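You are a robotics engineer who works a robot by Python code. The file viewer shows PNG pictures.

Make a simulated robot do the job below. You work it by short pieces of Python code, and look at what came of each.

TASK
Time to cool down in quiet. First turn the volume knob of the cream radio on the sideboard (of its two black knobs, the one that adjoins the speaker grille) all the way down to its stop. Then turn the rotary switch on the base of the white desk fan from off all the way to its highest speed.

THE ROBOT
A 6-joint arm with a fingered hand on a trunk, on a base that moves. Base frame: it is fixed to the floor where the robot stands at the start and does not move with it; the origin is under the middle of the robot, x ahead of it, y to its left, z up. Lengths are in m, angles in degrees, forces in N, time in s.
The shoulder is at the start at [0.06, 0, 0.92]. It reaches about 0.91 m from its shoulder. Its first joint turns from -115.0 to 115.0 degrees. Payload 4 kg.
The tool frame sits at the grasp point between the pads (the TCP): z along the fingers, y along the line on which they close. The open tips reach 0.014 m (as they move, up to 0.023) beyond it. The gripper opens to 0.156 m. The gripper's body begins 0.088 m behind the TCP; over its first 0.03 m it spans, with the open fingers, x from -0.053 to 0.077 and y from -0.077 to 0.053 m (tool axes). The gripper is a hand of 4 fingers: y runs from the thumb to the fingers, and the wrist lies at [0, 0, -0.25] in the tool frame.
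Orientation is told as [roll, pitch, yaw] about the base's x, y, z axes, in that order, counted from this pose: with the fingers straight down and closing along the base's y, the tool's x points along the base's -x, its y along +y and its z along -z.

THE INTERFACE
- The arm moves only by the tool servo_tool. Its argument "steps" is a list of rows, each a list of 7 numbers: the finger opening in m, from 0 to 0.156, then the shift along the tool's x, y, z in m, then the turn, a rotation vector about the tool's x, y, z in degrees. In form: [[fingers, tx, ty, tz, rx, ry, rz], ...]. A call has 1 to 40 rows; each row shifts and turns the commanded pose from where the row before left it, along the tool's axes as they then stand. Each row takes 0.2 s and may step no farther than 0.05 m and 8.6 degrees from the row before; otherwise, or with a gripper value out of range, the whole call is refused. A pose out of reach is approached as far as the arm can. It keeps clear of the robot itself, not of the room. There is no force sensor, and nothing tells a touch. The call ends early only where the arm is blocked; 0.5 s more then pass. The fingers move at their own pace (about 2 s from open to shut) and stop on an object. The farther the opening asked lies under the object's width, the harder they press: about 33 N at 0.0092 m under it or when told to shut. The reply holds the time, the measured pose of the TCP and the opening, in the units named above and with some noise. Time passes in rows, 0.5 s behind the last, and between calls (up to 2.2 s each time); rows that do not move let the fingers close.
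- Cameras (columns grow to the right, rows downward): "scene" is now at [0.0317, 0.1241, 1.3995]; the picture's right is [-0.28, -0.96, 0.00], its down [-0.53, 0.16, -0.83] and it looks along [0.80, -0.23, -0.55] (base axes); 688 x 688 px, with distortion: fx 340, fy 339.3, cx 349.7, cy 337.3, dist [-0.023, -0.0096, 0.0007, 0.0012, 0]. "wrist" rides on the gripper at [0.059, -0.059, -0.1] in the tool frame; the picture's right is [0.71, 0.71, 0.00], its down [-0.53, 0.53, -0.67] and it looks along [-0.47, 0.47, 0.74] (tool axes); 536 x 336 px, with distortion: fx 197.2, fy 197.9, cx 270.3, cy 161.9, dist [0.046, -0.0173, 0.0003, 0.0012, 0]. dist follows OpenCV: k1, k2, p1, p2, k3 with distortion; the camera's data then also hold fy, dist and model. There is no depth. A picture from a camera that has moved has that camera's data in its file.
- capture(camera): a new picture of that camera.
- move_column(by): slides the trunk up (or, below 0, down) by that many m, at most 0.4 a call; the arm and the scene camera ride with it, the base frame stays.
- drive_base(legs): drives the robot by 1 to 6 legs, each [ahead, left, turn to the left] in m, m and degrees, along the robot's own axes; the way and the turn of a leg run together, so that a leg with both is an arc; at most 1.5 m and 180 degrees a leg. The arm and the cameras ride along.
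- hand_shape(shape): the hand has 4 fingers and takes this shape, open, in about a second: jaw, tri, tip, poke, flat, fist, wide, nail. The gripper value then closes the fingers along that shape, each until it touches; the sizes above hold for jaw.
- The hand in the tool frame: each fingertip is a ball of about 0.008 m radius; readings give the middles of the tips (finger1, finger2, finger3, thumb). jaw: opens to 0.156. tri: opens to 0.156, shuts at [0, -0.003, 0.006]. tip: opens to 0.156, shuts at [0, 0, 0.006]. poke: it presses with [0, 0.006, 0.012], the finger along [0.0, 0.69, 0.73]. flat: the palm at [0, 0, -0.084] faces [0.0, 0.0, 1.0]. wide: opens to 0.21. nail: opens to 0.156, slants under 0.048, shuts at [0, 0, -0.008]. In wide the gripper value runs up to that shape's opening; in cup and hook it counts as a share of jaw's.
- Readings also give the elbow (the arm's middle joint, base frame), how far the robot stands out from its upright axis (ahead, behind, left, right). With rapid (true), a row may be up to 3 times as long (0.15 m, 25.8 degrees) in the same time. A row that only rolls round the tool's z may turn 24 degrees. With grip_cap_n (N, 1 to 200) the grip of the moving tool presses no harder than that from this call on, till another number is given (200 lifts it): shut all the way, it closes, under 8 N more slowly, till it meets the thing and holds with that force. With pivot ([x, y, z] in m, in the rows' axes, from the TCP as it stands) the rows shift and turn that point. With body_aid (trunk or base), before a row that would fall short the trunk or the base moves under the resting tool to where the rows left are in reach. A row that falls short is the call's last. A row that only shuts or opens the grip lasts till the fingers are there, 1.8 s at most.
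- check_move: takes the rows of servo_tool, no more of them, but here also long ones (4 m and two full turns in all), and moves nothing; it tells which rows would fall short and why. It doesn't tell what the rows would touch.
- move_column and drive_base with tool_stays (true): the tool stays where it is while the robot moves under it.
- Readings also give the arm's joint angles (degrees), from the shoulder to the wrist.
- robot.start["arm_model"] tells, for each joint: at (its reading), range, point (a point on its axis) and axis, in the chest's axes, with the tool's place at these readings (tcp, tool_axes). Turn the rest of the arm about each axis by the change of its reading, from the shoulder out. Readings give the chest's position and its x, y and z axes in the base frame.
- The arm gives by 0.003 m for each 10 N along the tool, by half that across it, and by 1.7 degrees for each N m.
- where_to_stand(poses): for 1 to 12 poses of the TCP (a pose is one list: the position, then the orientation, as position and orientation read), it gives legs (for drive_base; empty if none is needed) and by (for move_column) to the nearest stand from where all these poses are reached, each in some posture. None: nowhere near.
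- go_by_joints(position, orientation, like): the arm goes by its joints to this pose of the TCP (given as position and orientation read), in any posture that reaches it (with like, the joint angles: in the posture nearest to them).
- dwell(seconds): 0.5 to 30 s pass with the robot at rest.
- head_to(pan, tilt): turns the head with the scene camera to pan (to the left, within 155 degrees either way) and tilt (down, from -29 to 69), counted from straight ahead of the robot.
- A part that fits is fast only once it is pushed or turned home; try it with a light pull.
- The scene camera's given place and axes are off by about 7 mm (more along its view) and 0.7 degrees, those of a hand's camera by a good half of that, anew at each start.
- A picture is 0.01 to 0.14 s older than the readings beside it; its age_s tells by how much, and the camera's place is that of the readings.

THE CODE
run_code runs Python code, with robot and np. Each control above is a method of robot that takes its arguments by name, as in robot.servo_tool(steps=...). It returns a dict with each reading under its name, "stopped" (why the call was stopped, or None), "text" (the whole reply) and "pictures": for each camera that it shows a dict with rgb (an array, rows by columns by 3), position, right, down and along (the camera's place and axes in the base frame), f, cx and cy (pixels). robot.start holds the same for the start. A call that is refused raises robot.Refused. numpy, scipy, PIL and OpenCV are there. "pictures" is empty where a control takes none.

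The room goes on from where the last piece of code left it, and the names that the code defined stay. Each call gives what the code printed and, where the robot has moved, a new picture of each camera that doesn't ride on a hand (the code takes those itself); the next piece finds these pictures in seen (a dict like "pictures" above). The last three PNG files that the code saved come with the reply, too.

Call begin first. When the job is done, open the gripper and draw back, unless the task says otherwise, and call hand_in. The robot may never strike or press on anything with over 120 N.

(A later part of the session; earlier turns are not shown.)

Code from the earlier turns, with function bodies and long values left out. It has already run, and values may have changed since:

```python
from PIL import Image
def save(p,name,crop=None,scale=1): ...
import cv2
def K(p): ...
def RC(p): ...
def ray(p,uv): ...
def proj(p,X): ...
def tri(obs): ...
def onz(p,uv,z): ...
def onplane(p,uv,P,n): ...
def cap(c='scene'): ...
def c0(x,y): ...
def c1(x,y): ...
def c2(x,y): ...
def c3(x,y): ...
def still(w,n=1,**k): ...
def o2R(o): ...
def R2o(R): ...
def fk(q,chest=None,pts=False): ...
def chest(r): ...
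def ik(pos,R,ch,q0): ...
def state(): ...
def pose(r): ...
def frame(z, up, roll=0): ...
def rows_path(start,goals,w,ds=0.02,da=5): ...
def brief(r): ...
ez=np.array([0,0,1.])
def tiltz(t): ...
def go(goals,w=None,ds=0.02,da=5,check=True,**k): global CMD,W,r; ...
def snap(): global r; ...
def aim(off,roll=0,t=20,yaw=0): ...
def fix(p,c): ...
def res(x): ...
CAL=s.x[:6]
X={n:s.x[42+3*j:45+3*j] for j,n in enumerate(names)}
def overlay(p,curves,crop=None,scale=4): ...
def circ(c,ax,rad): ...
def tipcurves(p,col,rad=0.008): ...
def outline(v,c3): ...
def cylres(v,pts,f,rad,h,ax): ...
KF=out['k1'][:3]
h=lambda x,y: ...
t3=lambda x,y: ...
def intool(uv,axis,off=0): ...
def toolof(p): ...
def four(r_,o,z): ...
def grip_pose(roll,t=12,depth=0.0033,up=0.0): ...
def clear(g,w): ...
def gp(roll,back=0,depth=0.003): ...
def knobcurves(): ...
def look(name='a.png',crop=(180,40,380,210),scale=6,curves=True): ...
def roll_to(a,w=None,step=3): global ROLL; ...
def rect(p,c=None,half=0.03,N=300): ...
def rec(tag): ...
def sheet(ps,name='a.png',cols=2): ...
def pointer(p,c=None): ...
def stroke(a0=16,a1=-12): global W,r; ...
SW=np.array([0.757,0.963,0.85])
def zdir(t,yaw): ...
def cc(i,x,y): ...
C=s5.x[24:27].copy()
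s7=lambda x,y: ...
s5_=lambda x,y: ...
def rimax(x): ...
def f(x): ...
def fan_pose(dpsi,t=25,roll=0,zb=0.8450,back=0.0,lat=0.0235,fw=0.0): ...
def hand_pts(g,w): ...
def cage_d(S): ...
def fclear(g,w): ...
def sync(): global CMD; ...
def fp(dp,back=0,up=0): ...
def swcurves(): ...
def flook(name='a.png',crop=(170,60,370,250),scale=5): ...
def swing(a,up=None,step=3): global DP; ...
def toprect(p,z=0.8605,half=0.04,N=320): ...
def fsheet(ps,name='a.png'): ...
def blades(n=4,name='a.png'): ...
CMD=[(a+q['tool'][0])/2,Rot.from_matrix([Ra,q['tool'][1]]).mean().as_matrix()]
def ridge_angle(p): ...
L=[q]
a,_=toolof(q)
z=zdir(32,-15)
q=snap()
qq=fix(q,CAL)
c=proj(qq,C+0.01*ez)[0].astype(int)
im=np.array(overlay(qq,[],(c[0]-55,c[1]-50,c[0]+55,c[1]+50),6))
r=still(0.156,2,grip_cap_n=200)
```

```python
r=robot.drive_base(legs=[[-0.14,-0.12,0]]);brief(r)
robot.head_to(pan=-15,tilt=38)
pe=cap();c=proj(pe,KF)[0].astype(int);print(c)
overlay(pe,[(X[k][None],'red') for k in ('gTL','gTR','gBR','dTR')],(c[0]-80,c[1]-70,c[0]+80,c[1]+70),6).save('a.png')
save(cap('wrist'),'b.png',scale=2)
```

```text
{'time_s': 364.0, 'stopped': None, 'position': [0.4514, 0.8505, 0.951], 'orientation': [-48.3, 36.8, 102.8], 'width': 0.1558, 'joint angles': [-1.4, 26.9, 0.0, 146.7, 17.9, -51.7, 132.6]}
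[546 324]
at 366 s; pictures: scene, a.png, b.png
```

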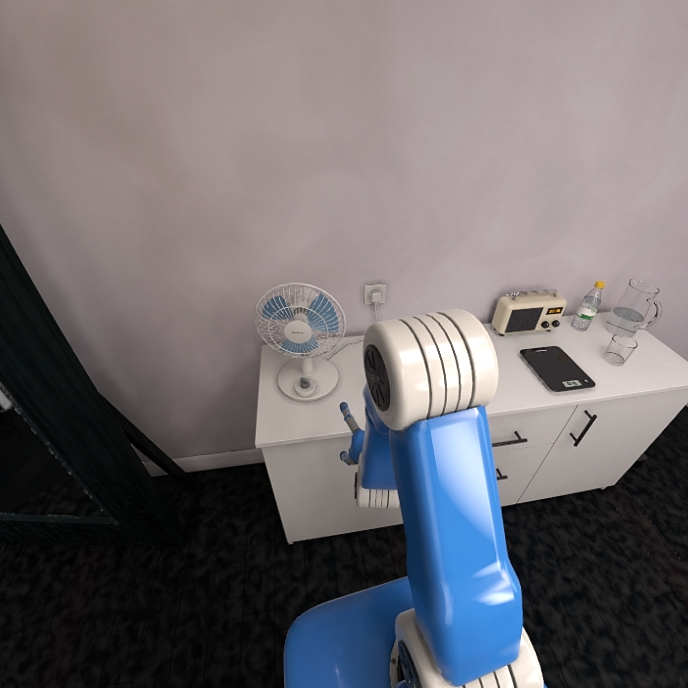

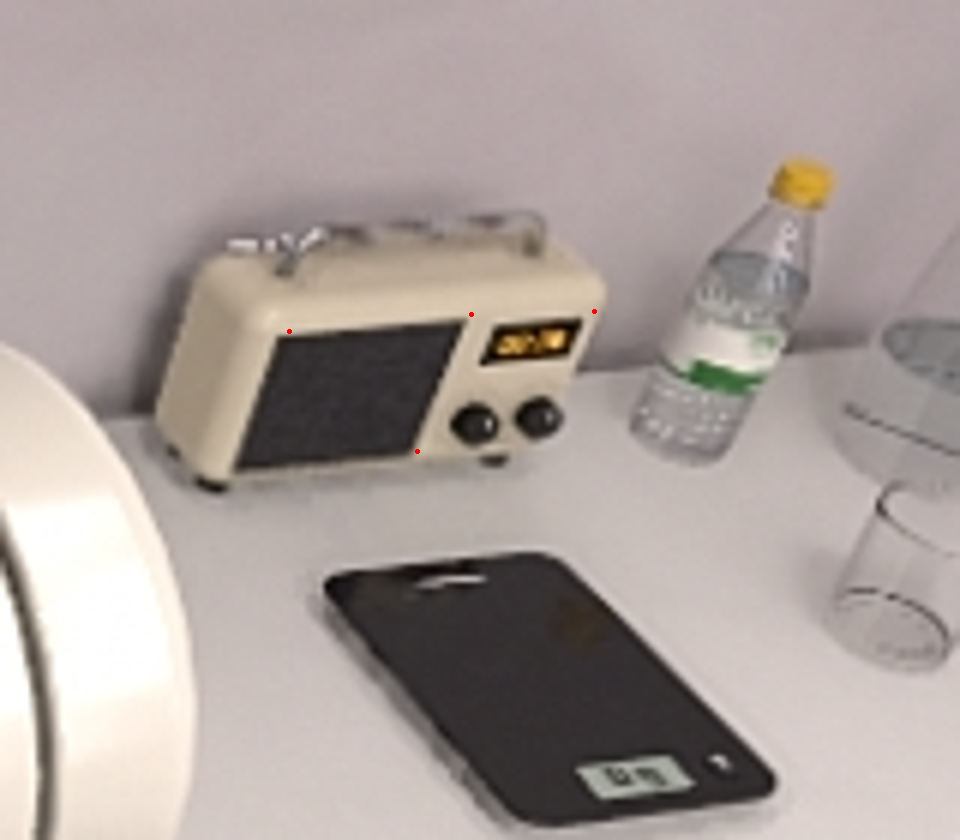

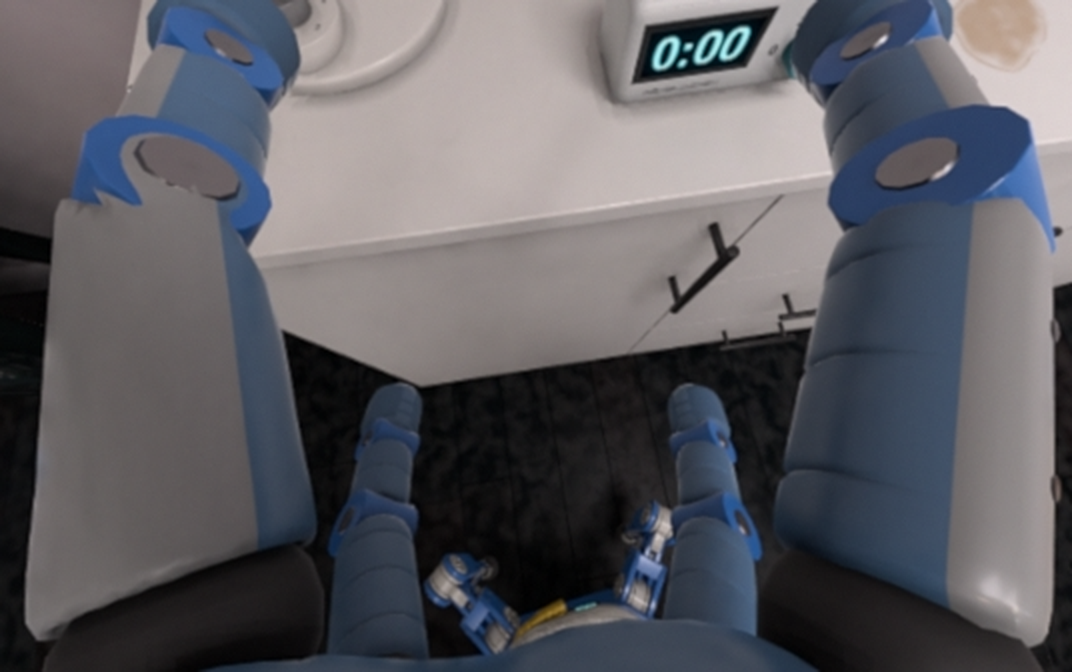

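Request:
hand_in()

```text
Handed in.
```

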